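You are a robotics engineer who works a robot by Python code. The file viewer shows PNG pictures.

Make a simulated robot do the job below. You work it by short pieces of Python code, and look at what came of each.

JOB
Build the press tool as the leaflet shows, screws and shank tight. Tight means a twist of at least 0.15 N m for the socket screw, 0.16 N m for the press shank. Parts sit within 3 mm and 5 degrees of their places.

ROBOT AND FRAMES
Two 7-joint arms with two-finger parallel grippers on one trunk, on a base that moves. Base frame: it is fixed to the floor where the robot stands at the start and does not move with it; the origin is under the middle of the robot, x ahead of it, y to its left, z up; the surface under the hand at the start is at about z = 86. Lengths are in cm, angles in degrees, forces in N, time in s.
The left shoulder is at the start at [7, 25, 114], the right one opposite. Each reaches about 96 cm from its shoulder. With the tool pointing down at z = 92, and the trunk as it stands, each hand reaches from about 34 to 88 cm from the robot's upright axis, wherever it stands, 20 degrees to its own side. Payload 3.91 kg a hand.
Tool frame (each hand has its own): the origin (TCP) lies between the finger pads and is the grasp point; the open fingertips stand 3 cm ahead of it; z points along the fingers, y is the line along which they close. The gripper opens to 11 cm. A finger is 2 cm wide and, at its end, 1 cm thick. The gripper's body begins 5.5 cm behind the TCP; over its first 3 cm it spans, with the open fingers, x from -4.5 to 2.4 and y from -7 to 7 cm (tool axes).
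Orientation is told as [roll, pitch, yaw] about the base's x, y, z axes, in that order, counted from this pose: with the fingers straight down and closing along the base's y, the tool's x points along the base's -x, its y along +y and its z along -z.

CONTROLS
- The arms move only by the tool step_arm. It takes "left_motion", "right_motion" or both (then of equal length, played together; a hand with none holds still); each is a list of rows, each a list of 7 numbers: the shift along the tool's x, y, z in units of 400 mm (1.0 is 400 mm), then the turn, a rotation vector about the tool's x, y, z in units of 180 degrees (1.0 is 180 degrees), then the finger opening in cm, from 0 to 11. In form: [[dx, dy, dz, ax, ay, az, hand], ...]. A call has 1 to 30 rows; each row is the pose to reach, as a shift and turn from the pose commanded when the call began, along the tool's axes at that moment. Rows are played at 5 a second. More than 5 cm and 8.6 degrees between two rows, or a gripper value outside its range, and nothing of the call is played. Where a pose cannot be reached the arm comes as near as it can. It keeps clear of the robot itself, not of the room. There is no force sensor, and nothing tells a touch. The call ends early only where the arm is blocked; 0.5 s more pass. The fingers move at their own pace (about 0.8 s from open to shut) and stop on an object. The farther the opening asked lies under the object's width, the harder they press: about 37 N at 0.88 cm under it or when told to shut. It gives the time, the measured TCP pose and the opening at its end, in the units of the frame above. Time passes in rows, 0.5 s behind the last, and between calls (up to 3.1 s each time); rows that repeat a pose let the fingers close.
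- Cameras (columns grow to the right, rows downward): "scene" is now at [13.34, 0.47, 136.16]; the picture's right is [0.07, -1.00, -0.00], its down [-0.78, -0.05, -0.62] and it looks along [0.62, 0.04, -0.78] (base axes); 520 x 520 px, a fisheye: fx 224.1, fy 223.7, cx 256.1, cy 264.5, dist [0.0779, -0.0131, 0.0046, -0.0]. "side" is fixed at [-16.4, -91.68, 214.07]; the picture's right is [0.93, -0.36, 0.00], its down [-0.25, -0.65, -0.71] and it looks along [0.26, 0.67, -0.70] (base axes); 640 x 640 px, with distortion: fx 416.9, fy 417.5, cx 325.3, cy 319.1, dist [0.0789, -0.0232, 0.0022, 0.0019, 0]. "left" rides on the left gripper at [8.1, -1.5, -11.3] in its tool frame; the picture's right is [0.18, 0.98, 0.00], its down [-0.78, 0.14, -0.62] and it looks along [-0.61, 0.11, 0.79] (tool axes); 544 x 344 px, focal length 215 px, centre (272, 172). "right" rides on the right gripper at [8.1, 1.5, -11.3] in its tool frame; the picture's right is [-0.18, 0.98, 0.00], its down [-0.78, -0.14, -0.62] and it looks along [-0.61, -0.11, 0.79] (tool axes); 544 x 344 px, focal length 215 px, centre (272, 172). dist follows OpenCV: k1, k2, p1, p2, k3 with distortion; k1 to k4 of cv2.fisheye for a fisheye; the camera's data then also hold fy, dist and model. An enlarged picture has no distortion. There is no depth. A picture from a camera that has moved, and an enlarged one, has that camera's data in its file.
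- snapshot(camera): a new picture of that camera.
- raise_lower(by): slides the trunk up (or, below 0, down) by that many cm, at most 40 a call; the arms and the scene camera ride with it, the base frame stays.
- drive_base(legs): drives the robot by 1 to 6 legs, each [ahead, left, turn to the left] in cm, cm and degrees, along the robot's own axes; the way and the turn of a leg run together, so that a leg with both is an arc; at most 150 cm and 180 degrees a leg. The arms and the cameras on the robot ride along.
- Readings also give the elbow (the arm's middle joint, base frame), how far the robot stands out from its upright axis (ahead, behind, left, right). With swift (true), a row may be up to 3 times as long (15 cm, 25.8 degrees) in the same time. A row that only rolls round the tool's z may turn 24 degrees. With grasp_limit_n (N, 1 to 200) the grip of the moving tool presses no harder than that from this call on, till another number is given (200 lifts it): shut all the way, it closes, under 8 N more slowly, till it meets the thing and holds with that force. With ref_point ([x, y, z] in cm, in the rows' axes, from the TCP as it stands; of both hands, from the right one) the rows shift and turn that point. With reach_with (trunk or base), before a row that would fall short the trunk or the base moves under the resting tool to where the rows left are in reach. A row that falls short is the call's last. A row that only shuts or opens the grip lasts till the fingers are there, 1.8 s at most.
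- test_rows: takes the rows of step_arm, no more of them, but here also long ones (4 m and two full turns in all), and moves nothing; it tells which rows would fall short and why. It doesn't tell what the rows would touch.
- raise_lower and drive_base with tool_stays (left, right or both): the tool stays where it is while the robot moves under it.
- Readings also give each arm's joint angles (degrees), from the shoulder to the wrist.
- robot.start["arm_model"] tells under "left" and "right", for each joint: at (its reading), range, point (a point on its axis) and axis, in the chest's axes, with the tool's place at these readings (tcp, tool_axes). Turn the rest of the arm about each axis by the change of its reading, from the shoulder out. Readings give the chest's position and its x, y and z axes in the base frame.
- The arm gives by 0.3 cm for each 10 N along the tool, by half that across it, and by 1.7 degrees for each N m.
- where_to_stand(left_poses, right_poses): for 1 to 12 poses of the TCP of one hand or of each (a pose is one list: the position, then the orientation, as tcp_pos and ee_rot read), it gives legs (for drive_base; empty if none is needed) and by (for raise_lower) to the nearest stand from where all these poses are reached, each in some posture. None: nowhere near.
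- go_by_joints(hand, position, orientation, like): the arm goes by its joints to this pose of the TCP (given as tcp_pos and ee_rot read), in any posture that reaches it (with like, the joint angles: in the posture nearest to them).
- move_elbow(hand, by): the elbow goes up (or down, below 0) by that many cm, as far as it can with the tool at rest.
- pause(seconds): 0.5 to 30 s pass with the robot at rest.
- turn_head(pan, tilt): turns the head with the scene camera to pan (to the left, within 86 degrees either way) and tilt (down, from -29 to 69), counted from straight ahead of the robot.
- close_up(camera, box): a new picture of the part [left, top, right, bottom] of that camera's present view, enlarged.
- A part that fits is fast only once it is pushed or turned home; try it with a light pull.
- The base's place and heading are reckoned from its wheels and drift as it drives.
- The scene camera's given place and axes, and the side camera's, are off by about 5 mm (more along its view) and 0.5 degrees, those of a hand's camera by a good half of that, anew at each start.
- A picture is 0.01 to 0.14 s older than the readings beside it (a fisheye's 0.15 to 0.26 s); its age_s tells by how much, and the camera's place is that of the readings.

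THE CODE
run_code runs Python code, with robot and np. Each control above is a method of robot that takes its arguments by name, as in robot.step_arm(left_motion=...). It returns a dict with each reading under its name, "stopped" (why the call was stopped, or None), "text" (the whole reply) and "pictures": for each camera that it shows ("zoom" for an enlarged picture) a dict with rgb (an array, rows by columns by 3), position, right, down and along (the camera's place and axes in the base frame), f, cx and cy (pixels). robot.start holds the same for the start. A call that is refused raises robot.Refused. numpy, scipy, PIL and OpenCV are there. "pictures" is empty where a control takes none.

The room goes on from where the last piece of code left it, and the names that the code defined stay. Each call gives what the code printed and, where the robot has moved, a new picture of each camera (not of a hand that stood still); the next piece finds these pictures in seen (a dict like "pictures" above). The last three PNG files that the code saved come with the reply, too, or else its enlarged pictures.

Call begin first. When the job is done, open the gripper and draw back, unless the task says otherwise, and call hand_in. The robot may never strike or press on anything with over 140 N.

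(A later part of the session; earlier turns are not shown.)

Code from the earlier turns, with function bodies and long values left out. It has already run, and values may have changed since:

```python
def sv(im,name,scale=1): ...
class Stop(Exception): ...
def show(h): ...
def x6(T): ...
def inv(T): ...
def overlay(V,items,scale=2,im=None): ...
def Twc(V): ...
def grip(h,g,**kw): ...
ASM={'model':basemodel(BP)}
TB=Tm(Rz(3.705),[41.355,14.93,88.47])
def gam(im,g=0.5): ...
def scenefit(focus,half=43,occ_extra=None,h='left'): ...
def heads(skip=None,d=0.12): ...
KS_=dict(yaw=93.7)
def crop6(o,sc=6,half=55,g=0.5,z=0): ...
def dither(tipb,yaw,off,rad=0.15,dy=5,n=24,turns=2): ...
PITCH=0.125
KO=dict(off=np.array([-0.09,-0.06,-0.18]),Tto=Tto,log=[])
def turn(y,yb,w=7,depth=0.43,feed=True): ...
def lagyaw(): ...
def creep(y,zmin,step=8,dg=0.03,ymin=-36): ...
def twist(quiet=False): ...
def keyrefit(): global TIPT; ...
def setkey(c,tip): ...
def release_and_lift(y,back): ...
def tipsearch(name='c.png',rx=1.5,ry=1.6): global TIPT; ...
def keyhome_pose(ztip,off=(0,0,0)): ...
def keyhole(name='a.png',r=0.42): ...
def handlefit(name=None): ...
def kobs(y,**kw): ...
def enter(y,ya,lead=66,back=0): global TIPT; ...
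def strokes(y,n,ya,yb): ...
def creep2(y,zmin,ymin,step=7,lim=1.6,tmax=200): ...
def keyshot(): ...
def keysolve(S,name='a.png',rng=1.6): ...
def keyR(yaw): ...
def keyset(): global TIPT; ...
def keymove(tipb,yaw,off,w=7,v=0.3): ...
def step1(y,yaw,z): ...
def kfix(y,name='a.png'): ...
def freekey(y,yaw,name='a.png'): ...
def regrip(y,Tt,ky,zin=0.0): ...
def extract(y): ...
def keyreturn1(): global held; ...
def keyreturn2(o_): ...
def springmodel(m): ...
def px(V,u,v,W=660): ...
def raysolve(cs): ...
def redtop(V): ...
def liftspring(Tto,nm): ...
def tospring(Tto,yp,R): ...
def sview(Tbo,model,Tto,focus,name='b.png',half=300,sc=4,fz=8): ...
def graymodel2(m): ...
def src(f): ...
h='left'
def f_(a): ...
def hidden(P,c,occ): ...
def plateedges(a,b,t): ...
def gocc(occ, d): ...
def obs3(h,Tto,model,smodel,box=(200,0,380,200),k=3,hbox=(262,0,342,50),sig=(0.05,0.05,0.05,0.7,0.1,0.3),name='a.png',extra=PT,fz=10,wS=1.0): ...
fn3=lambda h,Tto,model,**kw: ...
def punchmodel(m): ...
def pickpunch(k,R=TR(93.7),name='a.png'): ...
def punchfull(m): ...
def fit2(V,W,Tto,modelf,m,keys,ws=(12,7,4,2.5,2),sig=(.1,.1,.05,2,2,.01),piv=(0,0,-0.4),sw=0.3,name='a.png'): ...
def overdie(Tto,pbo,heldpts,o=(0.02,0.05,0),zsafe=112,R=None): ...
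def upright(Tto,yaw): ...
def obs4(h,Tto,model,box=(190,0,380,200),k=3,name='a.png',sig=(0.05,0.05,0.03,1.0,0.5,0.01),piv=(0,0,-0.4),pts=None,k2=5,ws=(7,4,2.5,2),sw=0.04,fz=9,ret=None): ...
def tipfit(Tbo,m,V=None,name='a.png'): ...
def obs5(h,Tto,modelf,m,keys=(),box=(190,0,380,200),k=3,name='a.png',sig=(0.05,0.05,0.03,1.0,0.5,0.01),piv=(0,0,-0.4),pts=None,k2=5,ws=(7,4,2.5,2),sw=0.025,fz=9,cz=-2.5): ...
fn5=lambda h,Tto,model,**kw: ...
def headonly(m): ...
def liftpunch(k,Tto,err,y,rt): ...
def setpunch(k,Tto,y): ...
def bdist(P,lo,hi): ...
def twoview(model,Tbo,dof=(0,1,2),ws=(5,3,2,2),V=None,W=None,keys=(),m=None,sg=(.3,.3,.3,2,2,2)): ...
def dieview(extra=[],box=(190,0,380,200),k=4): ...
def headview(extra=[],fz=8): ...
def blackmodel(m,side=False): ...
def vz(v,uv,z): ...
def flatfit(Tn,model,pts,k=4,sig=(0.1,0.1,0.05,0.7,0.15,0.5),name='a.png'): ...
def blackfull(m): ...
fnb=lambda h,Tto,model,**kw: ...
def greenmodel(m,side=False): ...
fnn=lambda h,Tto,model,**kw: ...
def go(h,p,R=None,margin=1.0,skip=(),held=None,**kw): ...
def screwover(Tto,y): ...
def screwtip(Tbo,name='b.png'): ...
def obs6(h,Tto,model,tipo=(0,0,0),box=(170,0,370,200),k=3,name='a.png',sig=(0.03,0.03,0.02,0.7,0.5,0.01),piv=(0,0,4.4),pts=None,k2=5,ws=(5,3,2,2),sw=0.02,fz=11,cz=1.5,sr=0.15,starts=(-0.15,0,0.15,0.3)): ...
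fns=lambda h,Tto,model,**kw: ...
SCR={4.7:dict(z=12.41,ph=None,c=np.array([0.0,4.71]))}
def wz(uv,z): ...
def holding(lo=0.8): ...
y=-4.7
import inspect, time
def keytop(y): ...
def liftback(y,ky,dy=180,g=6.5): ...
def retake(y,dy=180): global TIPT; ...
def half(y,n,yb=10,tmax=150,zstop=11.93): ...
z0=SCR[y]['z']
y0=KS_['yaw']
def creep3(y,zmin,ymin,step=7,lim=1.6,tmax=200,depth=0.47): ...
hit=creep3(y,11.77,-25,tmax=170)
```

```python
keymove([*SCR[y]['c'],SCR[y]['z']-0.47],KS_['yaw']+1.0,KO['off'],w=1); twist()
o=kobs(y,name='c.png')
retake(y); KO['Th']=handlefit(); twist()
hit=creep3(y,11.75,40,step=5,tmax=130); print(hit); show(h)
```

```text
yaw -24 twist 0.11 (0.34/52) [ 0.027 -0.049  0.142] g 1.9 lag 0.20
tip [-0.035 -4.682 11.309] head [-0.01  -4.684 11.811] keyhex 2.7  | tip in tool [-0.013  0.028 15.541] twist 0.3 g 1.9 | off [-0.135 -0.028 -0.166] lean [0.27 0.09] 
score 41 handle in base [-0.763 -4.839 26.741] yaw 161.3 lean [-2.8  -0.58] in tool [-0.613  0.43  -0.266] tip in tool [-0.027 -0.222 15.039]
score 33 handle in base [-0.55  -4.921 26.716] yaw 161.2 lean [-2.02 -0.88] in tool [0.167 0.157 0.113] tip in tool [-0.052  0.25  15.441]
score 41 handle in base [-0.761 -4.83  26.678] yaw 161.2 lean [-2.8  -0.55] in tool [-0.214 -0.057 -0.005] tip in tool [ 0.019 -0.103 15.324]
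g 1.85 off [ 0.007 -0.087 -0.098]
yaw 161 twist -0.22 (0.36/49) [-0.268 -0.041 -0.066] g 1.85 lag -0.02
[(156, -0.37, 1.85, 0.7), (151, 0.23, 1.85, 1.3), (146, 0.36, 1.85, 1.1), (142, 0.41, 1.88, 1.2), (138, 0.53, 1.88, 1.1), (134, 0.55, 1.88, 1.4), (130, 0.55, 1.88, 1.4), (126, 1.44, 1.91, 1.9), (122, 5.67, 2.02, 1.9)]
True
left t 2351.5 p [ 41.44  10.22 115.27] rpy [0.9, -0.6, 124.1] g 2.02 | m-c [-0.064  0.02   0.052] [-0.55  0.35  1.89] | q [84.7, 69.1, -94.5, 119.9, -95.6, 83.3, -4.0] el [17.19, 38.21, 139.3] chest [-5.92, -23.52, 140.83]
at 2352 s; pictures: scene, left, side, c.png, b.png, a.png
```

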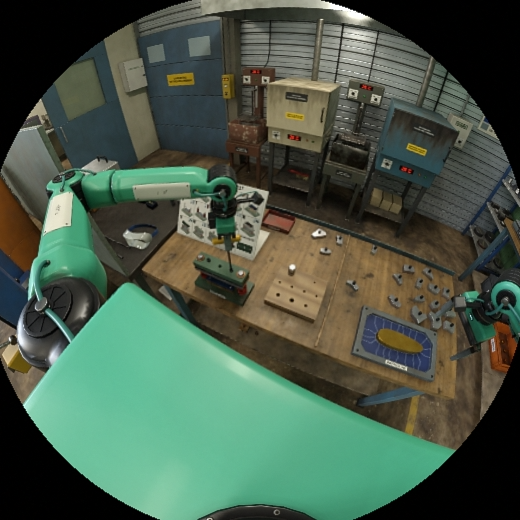

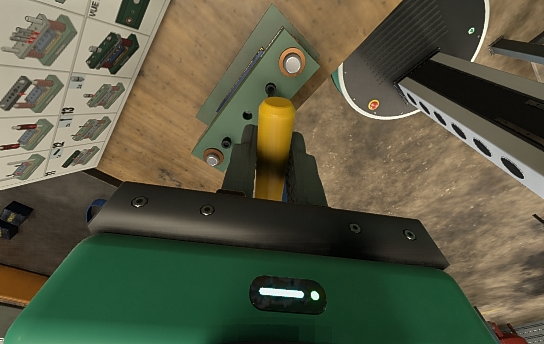

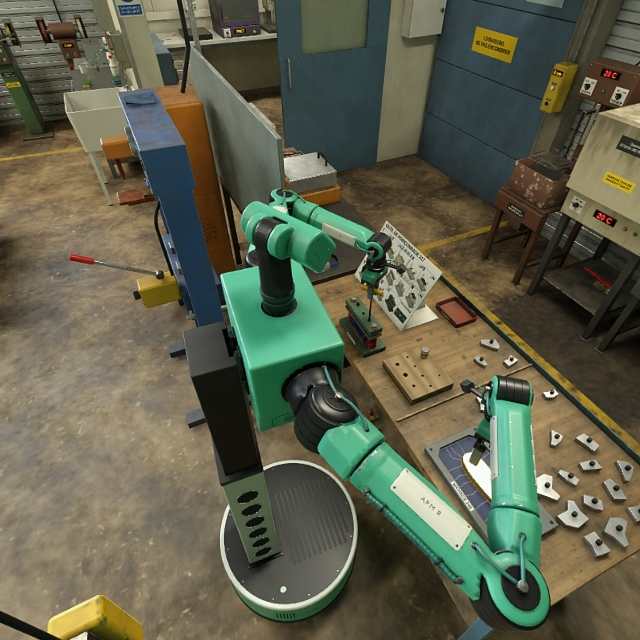

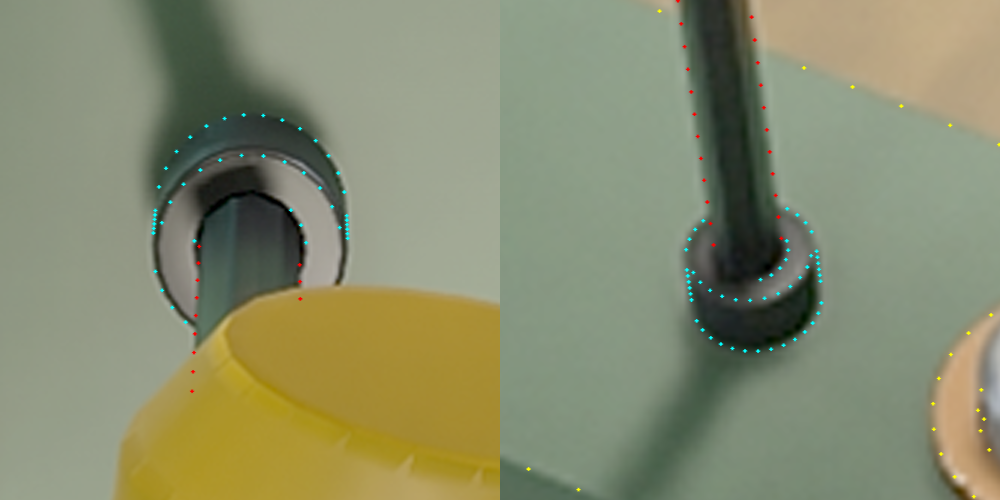

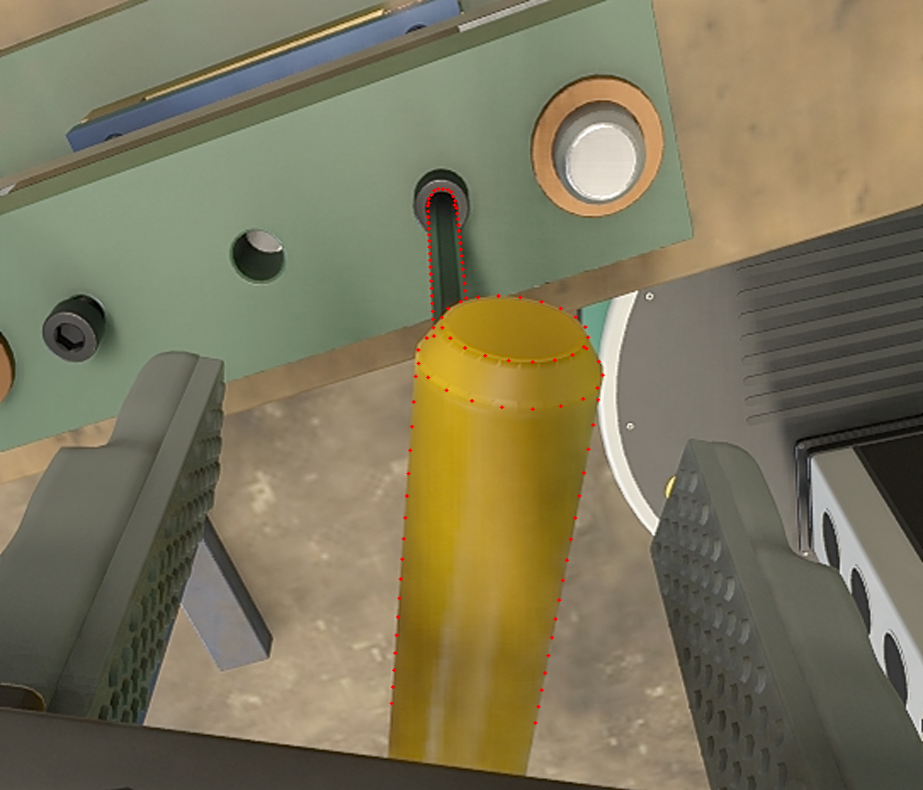

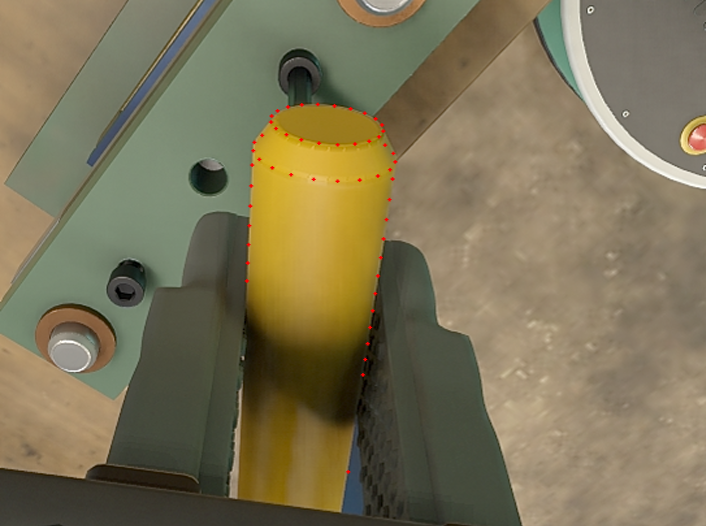

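```python
for yb in (126,129):
    keymove([*SCR[y]['c'],11.78-0.47],yb,KO['off'],w=2); twist()
SCR[y]['z']=11.8
o=kobs(y,name='c.png'); show(h)
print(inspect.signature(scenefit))
W=scenefit([0,0,6],occ_extra=heads()+[('y',(0,y),1.0,11,28)]); 
print(x6(inv(inv(Twc(W))@TB)@W['Tsb']))
sv(overlay(dict(W,rgb=gam(W['rgb'],0.7)),[(W['Tsb'],ASM['model'][0],W['ob'])],2),'a.png')
```

```text
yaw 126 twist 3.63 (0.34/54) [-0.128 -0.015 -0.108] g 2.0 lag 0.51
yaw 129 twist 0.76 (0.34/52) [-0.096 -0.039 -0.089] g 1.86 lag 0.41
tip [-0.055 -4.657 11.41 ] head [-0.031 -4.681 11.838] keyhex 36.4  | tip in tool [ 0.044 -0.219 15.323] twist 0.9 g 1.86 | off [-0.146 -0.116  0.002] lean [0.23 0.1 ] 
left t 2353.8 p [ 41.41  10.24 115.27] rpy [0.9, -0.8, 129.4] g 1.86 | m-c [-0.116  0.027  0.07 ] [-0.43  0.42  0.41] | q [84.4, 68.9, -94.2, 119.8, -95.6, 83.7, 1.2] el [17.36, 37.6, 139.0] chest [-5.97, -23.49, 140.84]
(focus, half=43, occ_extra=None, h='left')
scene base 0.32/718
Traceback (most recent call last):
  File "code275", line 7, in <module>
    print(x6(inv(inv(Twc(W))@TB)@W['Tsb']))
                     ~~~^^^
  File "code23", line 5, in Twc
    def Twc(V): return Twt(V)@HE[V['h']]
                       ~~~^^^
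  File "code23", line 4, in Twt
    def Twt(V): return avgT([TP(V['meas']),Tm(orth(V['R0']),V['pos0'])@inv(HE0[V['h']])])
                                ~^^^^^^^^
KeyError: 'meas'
at 2354 s; pictures: scene, left, side, c.png
```

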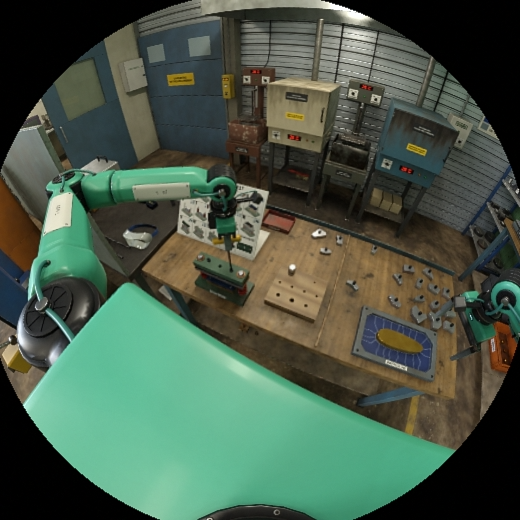

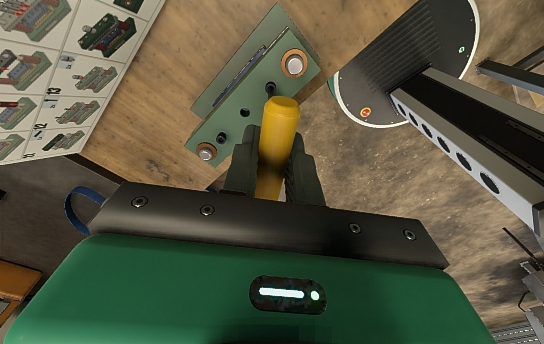

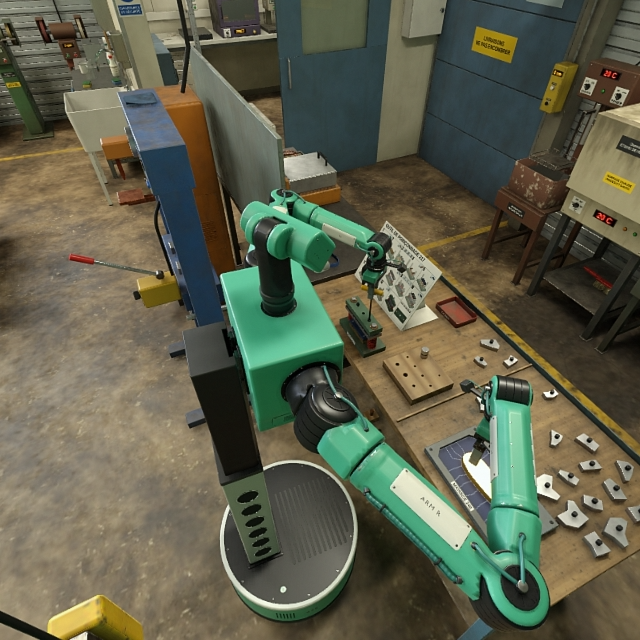

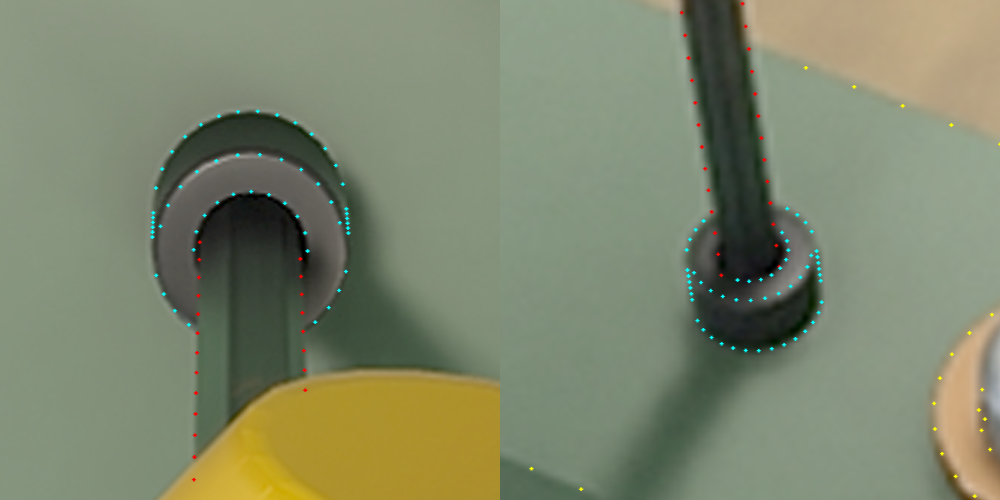

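```python
SCR[y]['z']=11.81; SCR[y]['c']=np.array([0.0,-4.683])
grip(h,3.6); Tbk,Tt,ky=freekey(y,130,name='b.png')
print(W['Tsb'].round(3)); sv(overlay(dict(W,rgb=gam(W['rgb'],0.7)),[(W['Tsb'],ASM['model'][0],W['ob'])],2),'a.png')
```

```text
score 47 handle in base [ 0.124 -4.954 26.721] yaw 133.4 lean [ 0.47 -1.01] in tool [ 0.22   0.04  -0.099] tip in tool [ 0.172 -0.22  15.229]
[[  0.433  -0.902   0.003 -12.724]
 [ -0.715  -0.345  -0.608   7.314]
 [  0.549   0.261  -0.794  87.62 ]
 [  0.      0.      0.      1.   ]]
at 2355 s; pictures: scene, left, side, b.png, a.png
```

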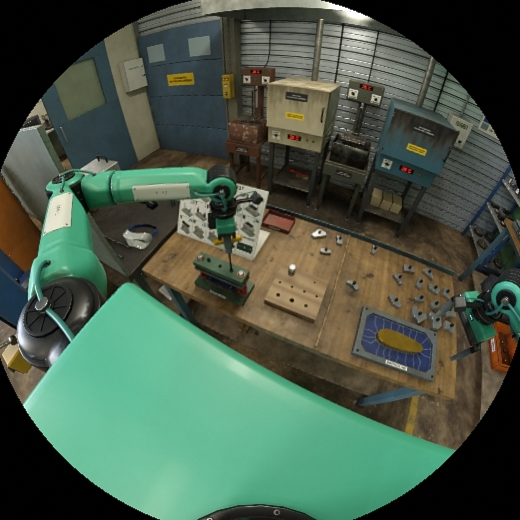

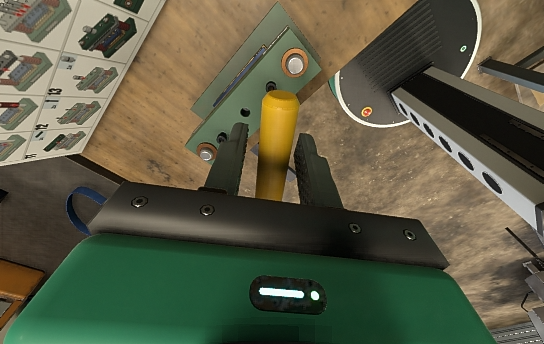

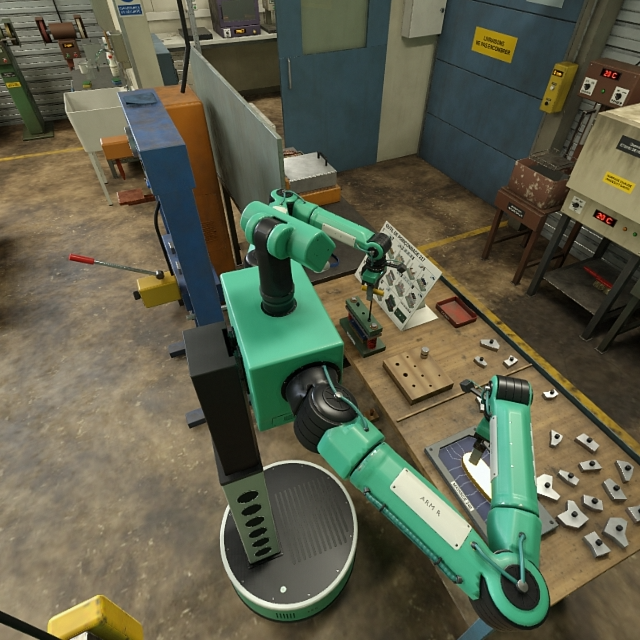

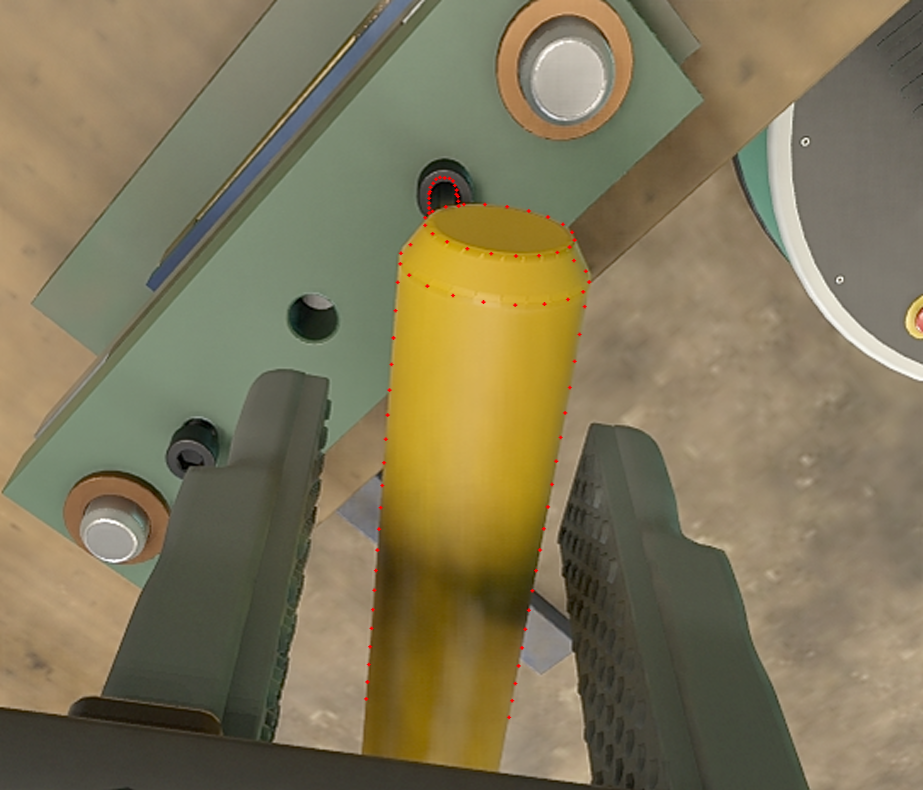

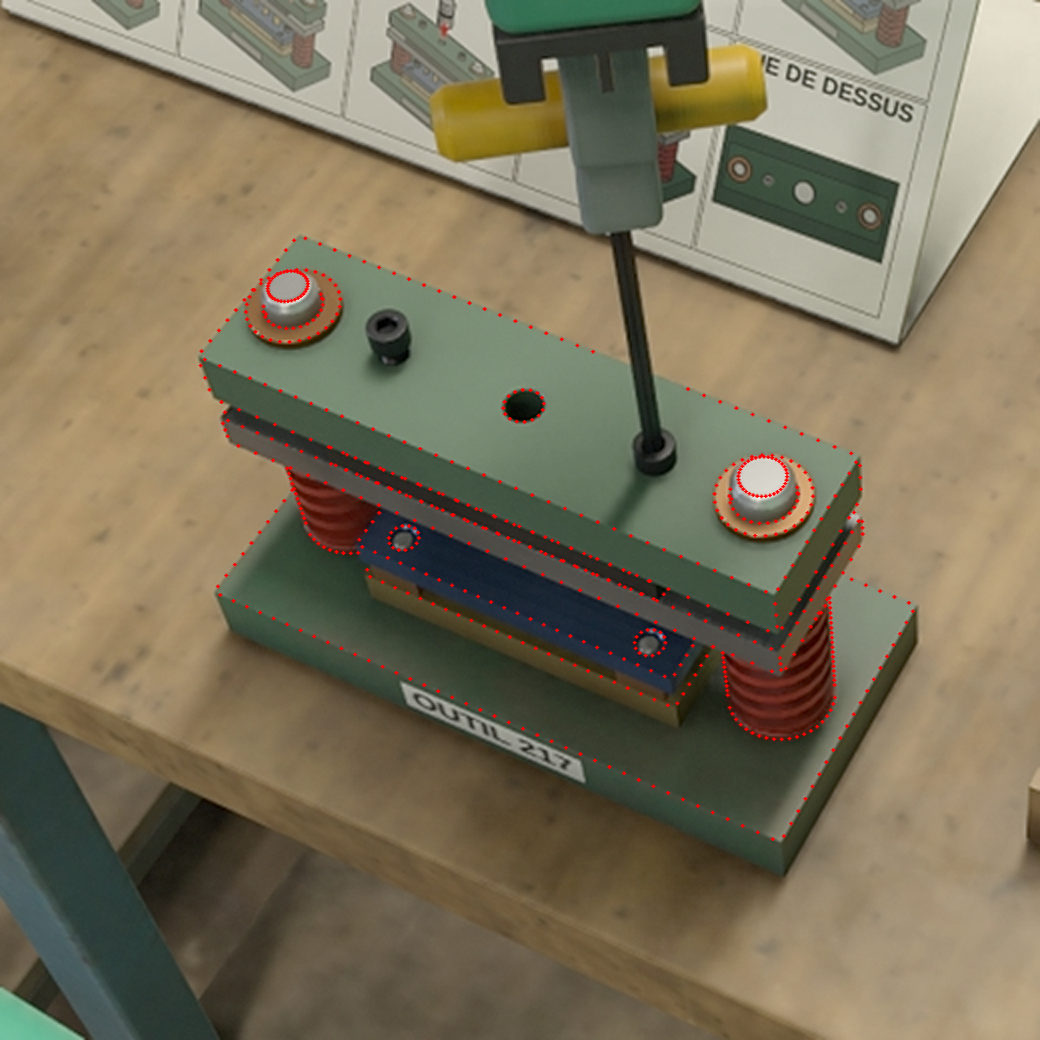

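```python
regrip(y,Tt,ky); o=kobs(y,name='c.png'); TIPT=o['tipt'].copy(); keyset()
ok=extract(y); print(ok); show(h)
```

```text
score 43 handle in base [ 0.13  -4.949 26.743] yaw 133.3 lean [ 0.49 -0.99] in tool [-0.008  0.053  0.021] tip in tool [-0.101  0.081 15.35 ]
g 1.87 off [-0.044 -0.057 -0.11 ]
tip [-0.061 -4.649 11.389] head [-0.032 -4.684 11.839] keyhex 39.4  | tip in tool [-0.144  0.112 15.417] twist -0.2 g 1.87 | off [-0.055 -0.037 -0.023] lean [0.6  0.29] 
-0.1 handle [ 0.036 -0.05  -0.023] m-c [ 0.071  0.008 -0.137] g 1.87
0.4 handle [ 0.043 -0.053 -0.042] m-c [ 0.171 -0.062 -0.137] g 1.87
1.5 handle [ 0.043 -0.051 -0.032] m-c [0.151 0.008 0.043] g 1.87
True
left t 2363.6 p [ 41.56  10.35 117.38] rpy [-0.3, 0.5, 133.4] g 1.87 | m-c [0.151 0.008 0.043] [-0.12  0.21 -0.04] | q [85.6, 70.3, -92.1, 121.3, -94.9, 84.8, 5.4] el [16.48, 38.11, 139.59] chest [-6.03, -23.55, 140.89]
at 2364 s; pictures: scene, left, side, c.png
```

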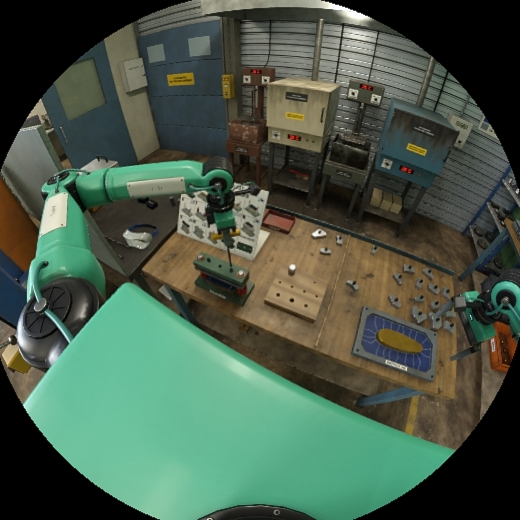

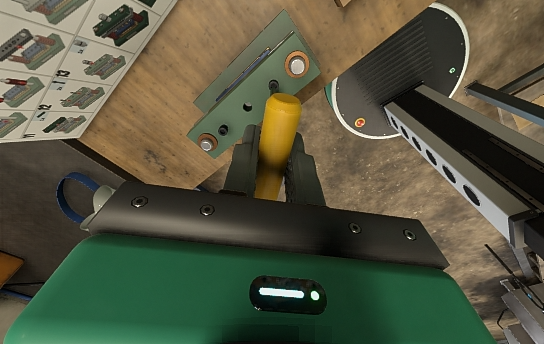

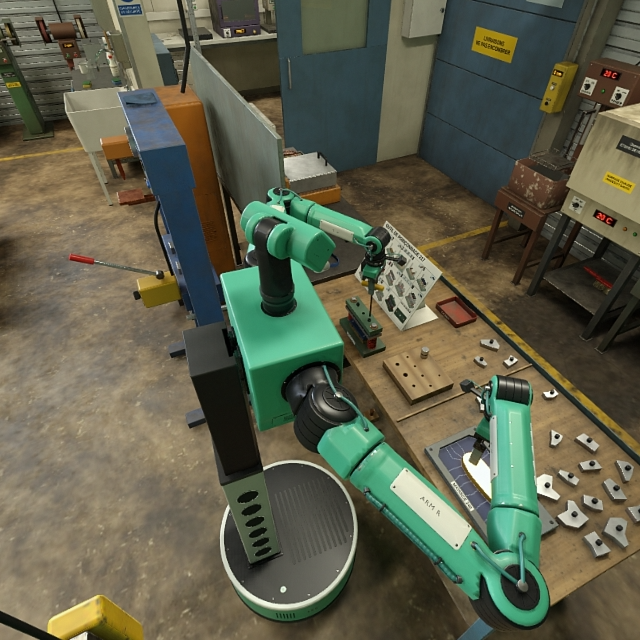

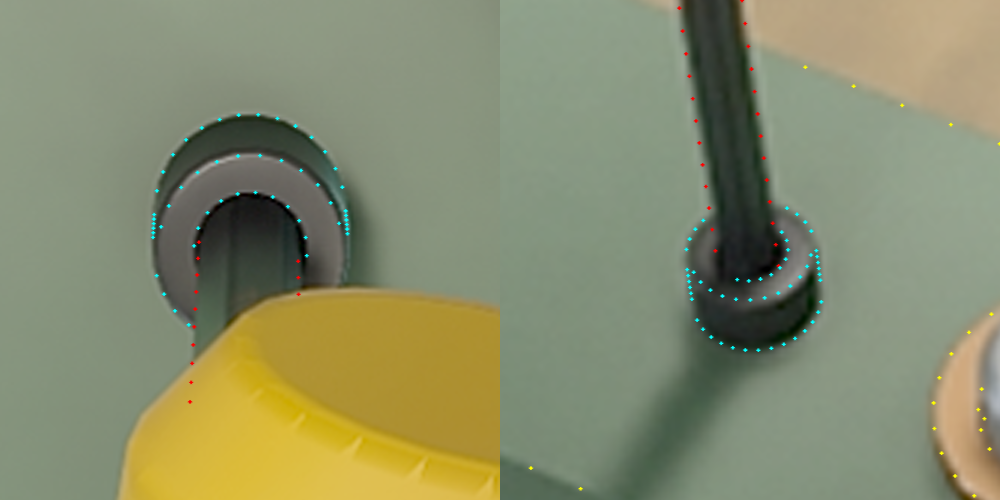

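```python
keymove([0,-4.7,14.3],133,KO['off'],v=0.5)
y=4.7
keymove([*SCR[y]['c'],14.3],133,KO['off'],v=1.2); keymove([*SCR[y]['c'],13.6],100,KO['off'],v=0.3); S=[keyshot()]
keymove([*SCR[y]['c'],13.6],190,KO['off']); S.append(keyshot()); show(h)
keysolve(S,rng=0.6); keyset(); print(TIPT)
```

```text
scene base 0.31/717
scene base 0.29/716
left t 2373.0 p [ 40.94  19.86 117.52] rpy [-0.2, -0.1, -170.0] g 1.87 | m-c [ 0.09   0.158 -0.078] [-0.45  0.59 -0.16] | q [78.6, 80.3, -84.7, 116.7, -94.7, 85.6, 47.3] el [9.74, 40.42, 139.81] chest [-6.05, -23.41, 141.24]
[[79.609 -0.12   0.04 ]
 [70.511 -0.12  -0.12 ]
 [69.72  -0.28   0.04 ]]
['0.87/110', '0.95/72', '0.53/128', '0.42/65'] handle [-0.089 -0.064  0.386] tip [-0.196  0.135 15.714]
[-0.196  0.135 15.714]
at 2373 s; pictures: scene, left, side, a.png
```

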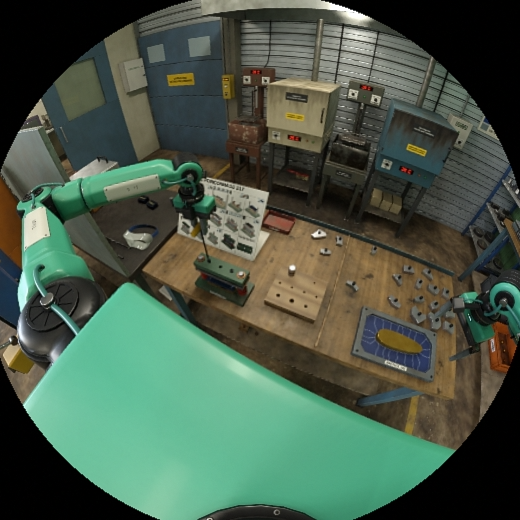

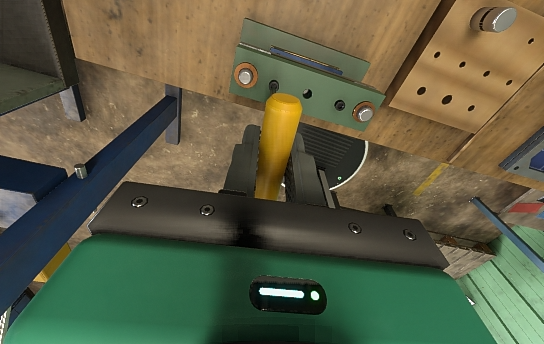

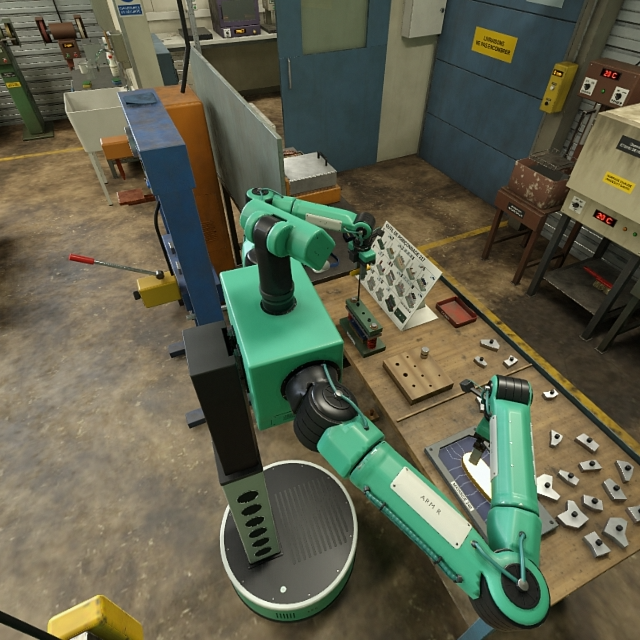

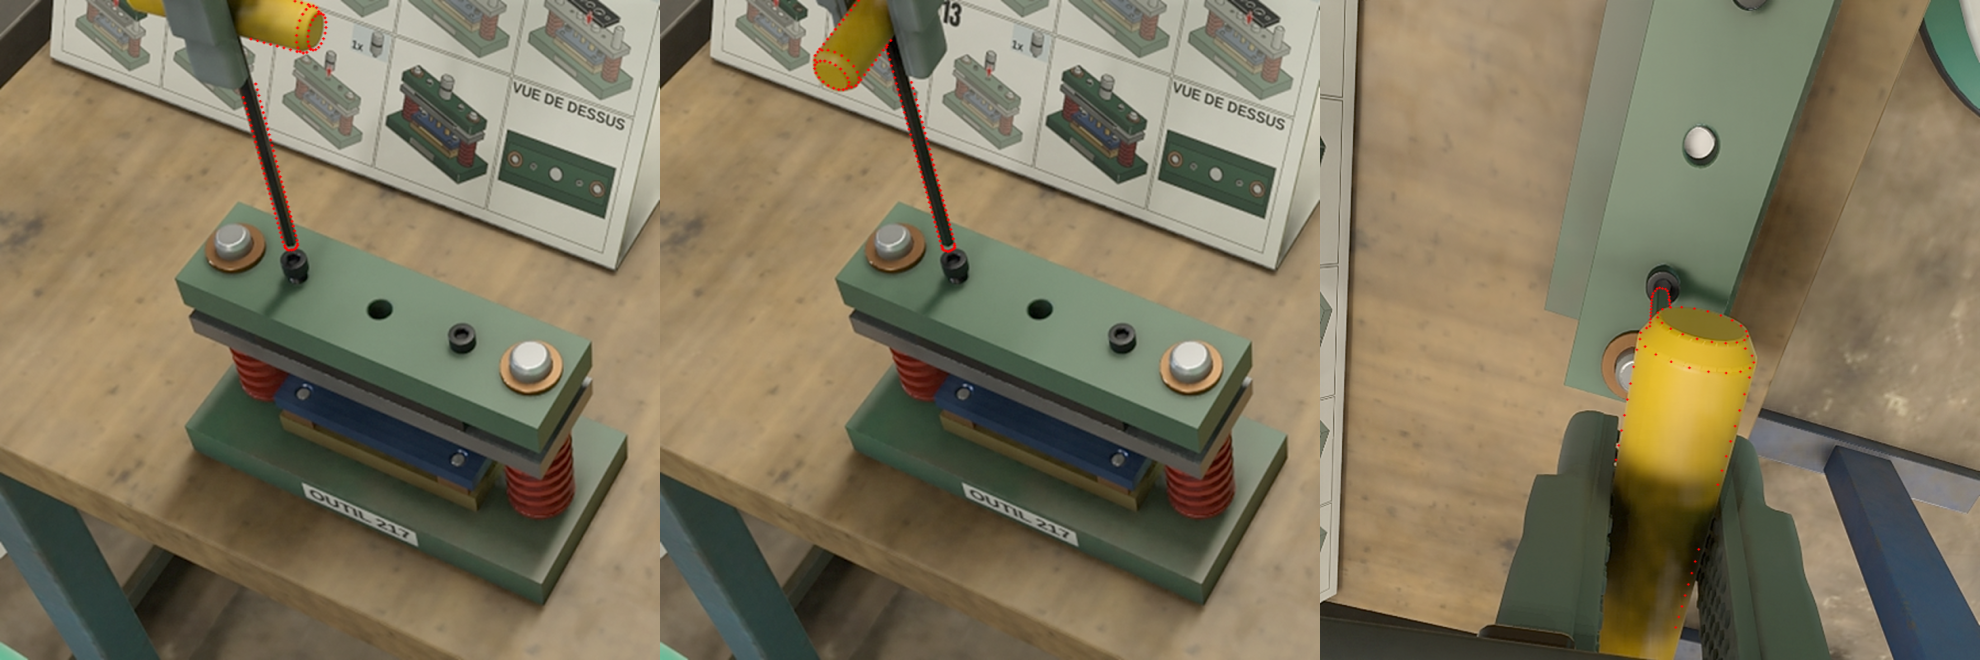

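```python
Th=handlefit(); print(Th[:3,3]); c=Th[:3,3]; tip=np.array([-0.15,0.11,0]); tip[2]=c[2]+15.33
setkey(c,tip); keyset()
keymove([*SCR[y]['c'],SCR[y]['z']+0.55],190,KO['off'],v=0.15)
o=kobs(y,name='a.png',hexa=True); print(o.keys()); show(h)
```

```text
[ 0.036 -0.052 -0.009]
tip [ 0.034  4.76  12.984] head [-0.016  4.723 12.406] keyhex 35.7 hex 30.7/24/0.01 | tip in tool [-0.099  0.114 15.372] twist -0.6 g 1.87 | off [-0.065 -0.011 -0.033] lean [-0.13  0.25] 
dict_keys(['Tto', 'tip', 'tipt', 'off', 'head', 'kph', 'L', 'twist', 'V6', 'W', 'Tcb', 'Tsb', 'Tbo', 'byaw', 'hex', 'im'])
left t 2374.7 p [ 40.71  19.68 116.81] rpy [-0.3, 0.5, -170.1] g 1.87 | m-c [-0.114  0.002 -0.05 ] [-0.33  0.14 -0.1 ] | q [77.8, 80.3, -85.0, 117.0, -95.7, 84.5, 47.7] el [9.97, 40.35, 139.64] chest [-6.05, -23.41, 141.24]
at 2375 s; pictures: scene, left, side, a.png
```

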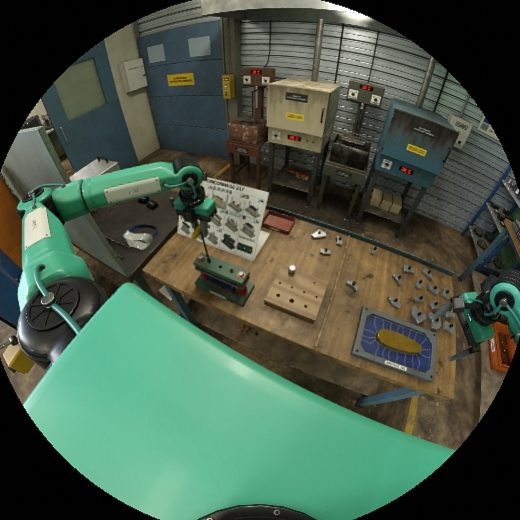

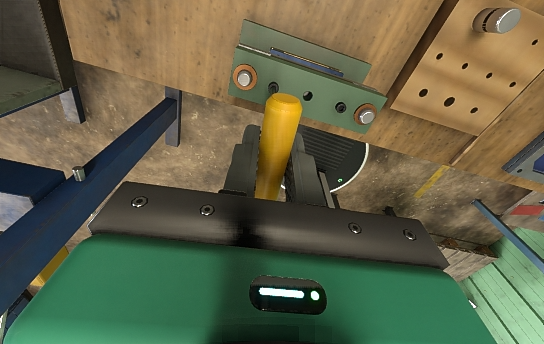

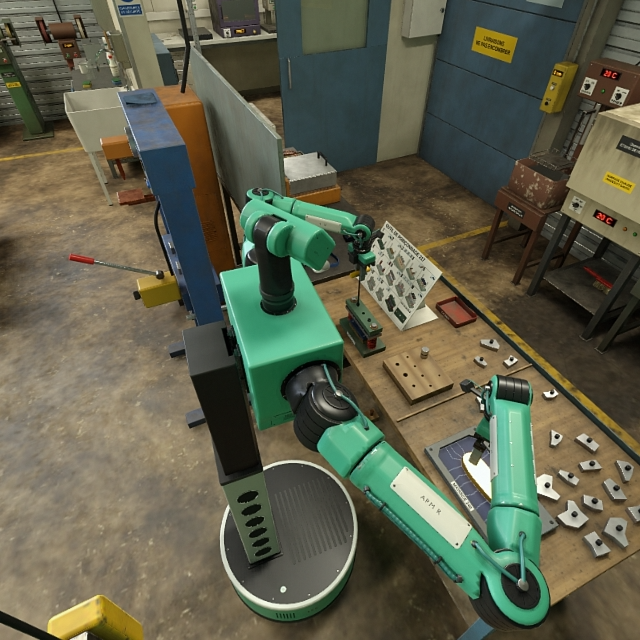

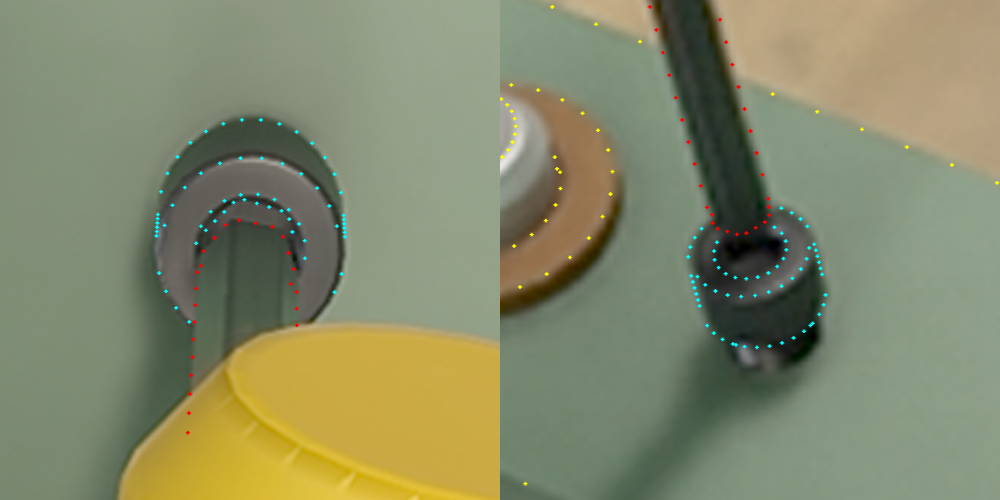

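```python
TIPT=o['tipt'].copy(); keyset()
try:
    enter(y,190,lead=66)
except Stop as e: print('STOP',e)
show(h); twist(); print(handlefit()[:3,3])
```

```text
tip [ 0.064  4.82  12.641] head [-0.013  4.725 12.415] keyhex 36.2  | tip in tool [-0.123  0.111 15.42 ] twist -0.5 g 1.87 | off [ 0.054  0.047 -0.127] lean [-0.02  0.23] 
tip [-0.027  4.713 12.707] head [-0.014  4.725 12.41 ] keyhex 36.2  | tip in tool [-0.117  0.116 15.429] twist -0.5 g 1.87 | off [-0.001 -0.002 -0.089] lean [-0.04  0.24] 
tip [-0.055  4.785 11.972] head [-0.012  4.716 12.418] keyhex 31.1  | tip in tool [-0.164  0.115 15.402] twist 0.1 g 1.87 | off [-0.01   0.02  -0.206] lean [0.13 0.12] 
left t 2385.8 p [ 40.93  19.68 115.85] rpy [-0.3, 0.7, 124.8] g 1.87 | m-c [ 0.185  0.011 -0.201] [-0.37  0.1   0.21] | q [74.7, 80.4, -83.1, 116.7, -96.1, 83.0, -18.0] el [9.64, 40.48, 139.15] chest [-6.09, -23.43, 141.25]
yaw 124 twist -0.01 (0.19/34) [-0.32  -0.04  -0.055] g 1.87 lag 0.21
[ 0.045 -0.045 -0.05 ]
at 2386 s; pictures: scene, left, side, c.png
```

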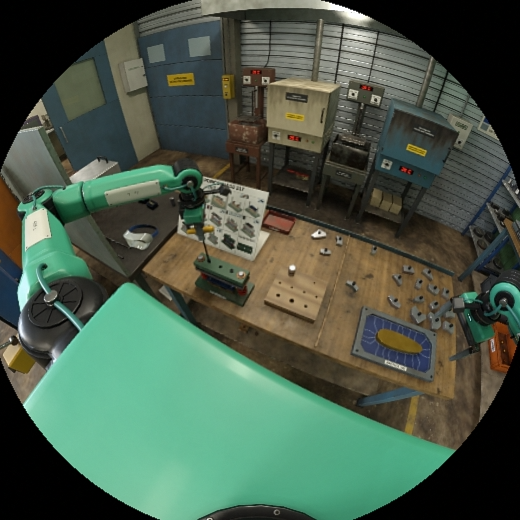

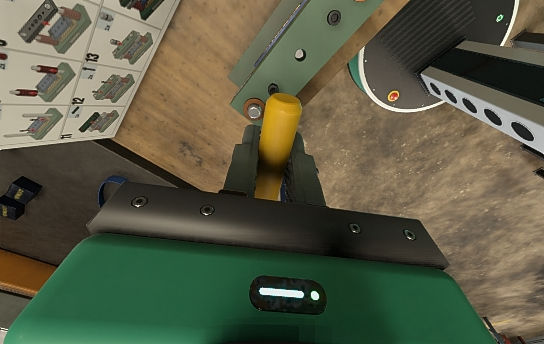

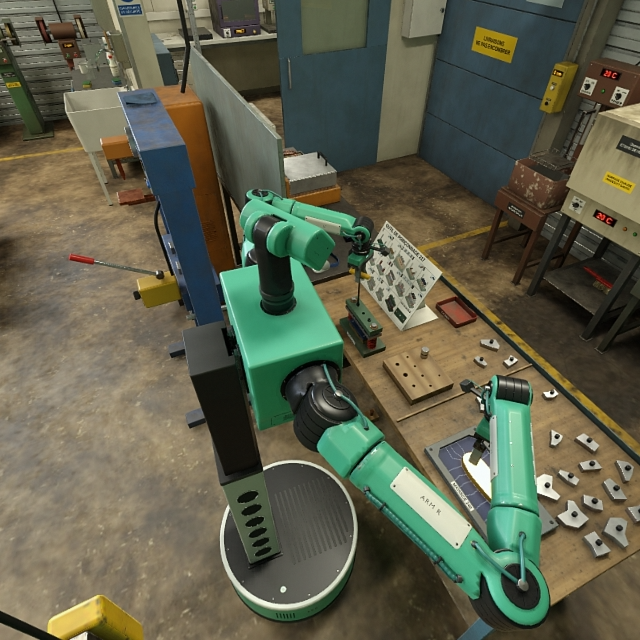

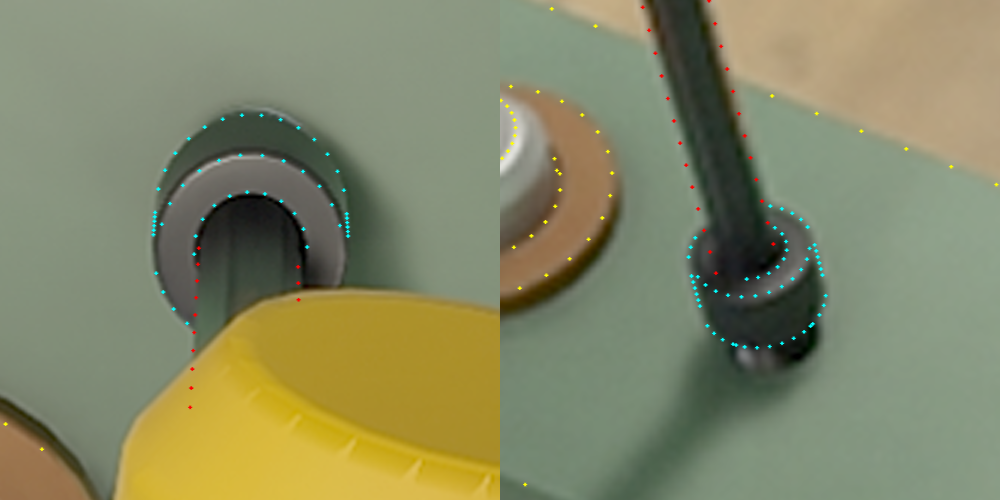

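```python
KO['Th']=handlefit()
turn(y,10,w=6,depth=0.47); o=kobs(y,name='a.png'); show(h); twist()
```

```text
tip [-0.04   4.707 11.952] head [-0.012  4.72  12.371] keyhex 36.7  | tip in tool [-0.141  0.099 15.402] twist -0.1 g 1.87 | off [-0.05   0.002 -0.085] lean [-0.27  0.39] 
left t 2390.4 p [ 40.76  19.74 115.82] rpy [-0.9, 0.4, 10.6] g 1.87 | m-c [-0.027  0.012 -0.09 ] [-0.29 -0.11  0.02] | q [71.5, 80.1, -79.5, 116.0, -95.4, 84.0, -132.8] el [9.97, 40.52, 139.07] chest [-6.05, -23.41, 141.24]
yaw 10 twist -0.38 (0.34/50) [ 0.029 -0.045 -0.024] g 1.87 lag 0.02
at 2390 s; pictures: scene, left, side, a.png
```

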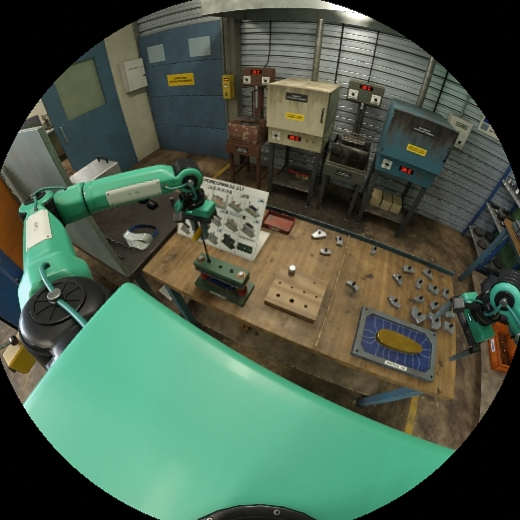

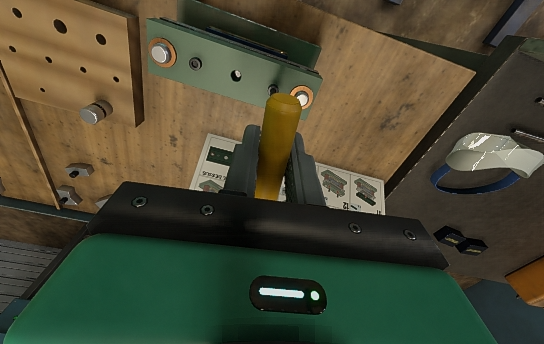

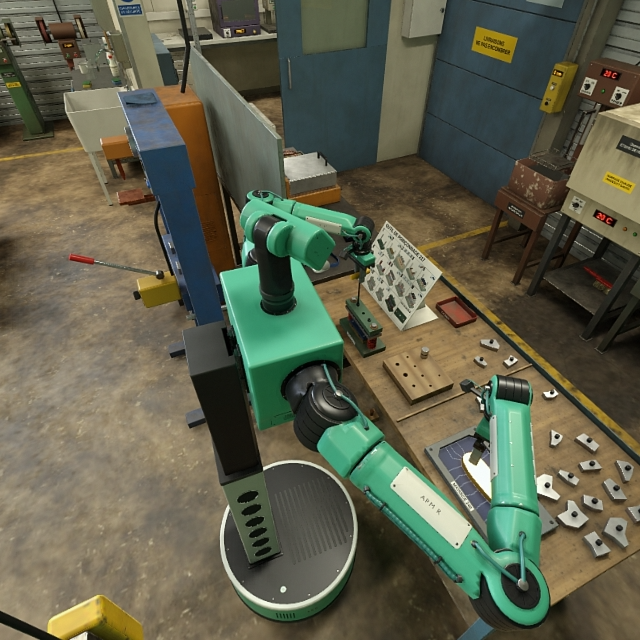

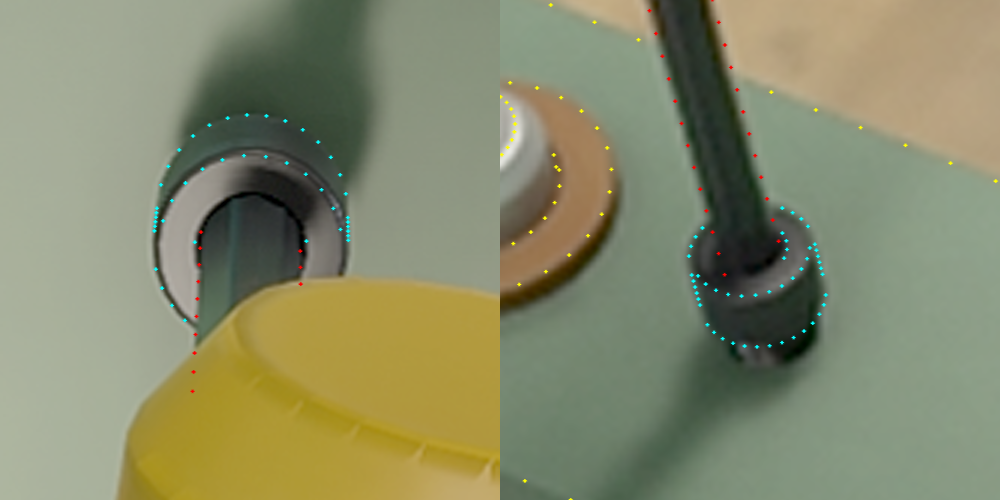

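```python
grip(h,2.9); Tbk,Tt,ky=freekey(y,10,name='c.png')
if np.abs(Tbk[:2,2]).max()*57.3<1.6 and abs(Tt[1,3])<0.35:
    half(y,2,tmax=120)
show(h)
```

```text
score 45 handle in base [-0.122  4.772 27.257] yaw 11.4 lean [-0.42  0.2 ] in tool [ 0.097 -0.054 -0.043] tip in tool [-0.15   0.133 15.284]
score 41 handle in base [ 0.119  4.856 27.277] yaw 191.3 lean [0.49 0.51] in tool [ 0.229 -0.046 -0.147] tip in tool [ 0.15  -0.074 15.183]
score 42 handle in base [ 0.135  4.833 27.302] yaw 191.3 lean [0.55 0.42] in tool [-0.027  0.066  0.014] tip in tool [-0.058  0.16  15.343]
g 1.88 off [-0.109  0.069 -0.055]
tip [-0.054  4.705 11.885] head [-0.006  4.719 12.31 ] keyhex 36.2  | tip in tool [-0.068  0.207 15.312] twist -0.0 g 1.88 | off [-0.152  0.003  0.011] lean [0.39 0.29] 
== stroke 0 head 12.310 t 72
score 41 handle in base [ 0.239  4.83  27.224] yaw 190.1 lean [0.92 0.41] in tool [ 0.058  0.036 -0.263] tip in tool [-0.076  0.027 15.066]
score 41 handle in base [ 0.235  4.838 27.215] yaw 190.0 lean [0.9  0.44] in tool [ 0.023 -0.037  0.077] tip in tool [-0.108 -0.048 15.406]
g 1.87 off [ 0.186  0.012 -0.109]
tip [-0.05   4.699 11.791] head [-0.011  4.72  12.246] keyhex 36.4  | tip in tool [-0.272 -0.134 15.389] twist -0.1 g 1.87 | off [-0.033  0.045 -0.061] lean [-0.6   0.28] 
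tip [-0.041  4.701 11.807] head [-0.011  4.72  12.246] keyhex 36.4  | tip in tool [-0.282 -0.132 15.376] twist -0.1 g 1.87 | off [-0.034  0.045 -0.058] lean [-0.65  0.27] 
== stroke 1 head 12.246 t 164
left t 2436.2 p [ 40.72  19.7  115.69] rpy [0.1, 0.6, 10.2] g 1.87 | m-c [ 0.086  0.001 -0.023] [-0.02  0.11  0.2 ] | q [61.5, 79.3, -68.7, 116.3, -97.3, 86.5, -132.9] el [9.77, 40.6, 137.45] chest [-6.05, -23.49, 141.41]
at 2436 s; pictures: scene, side, c.png, b.png, a.png
```

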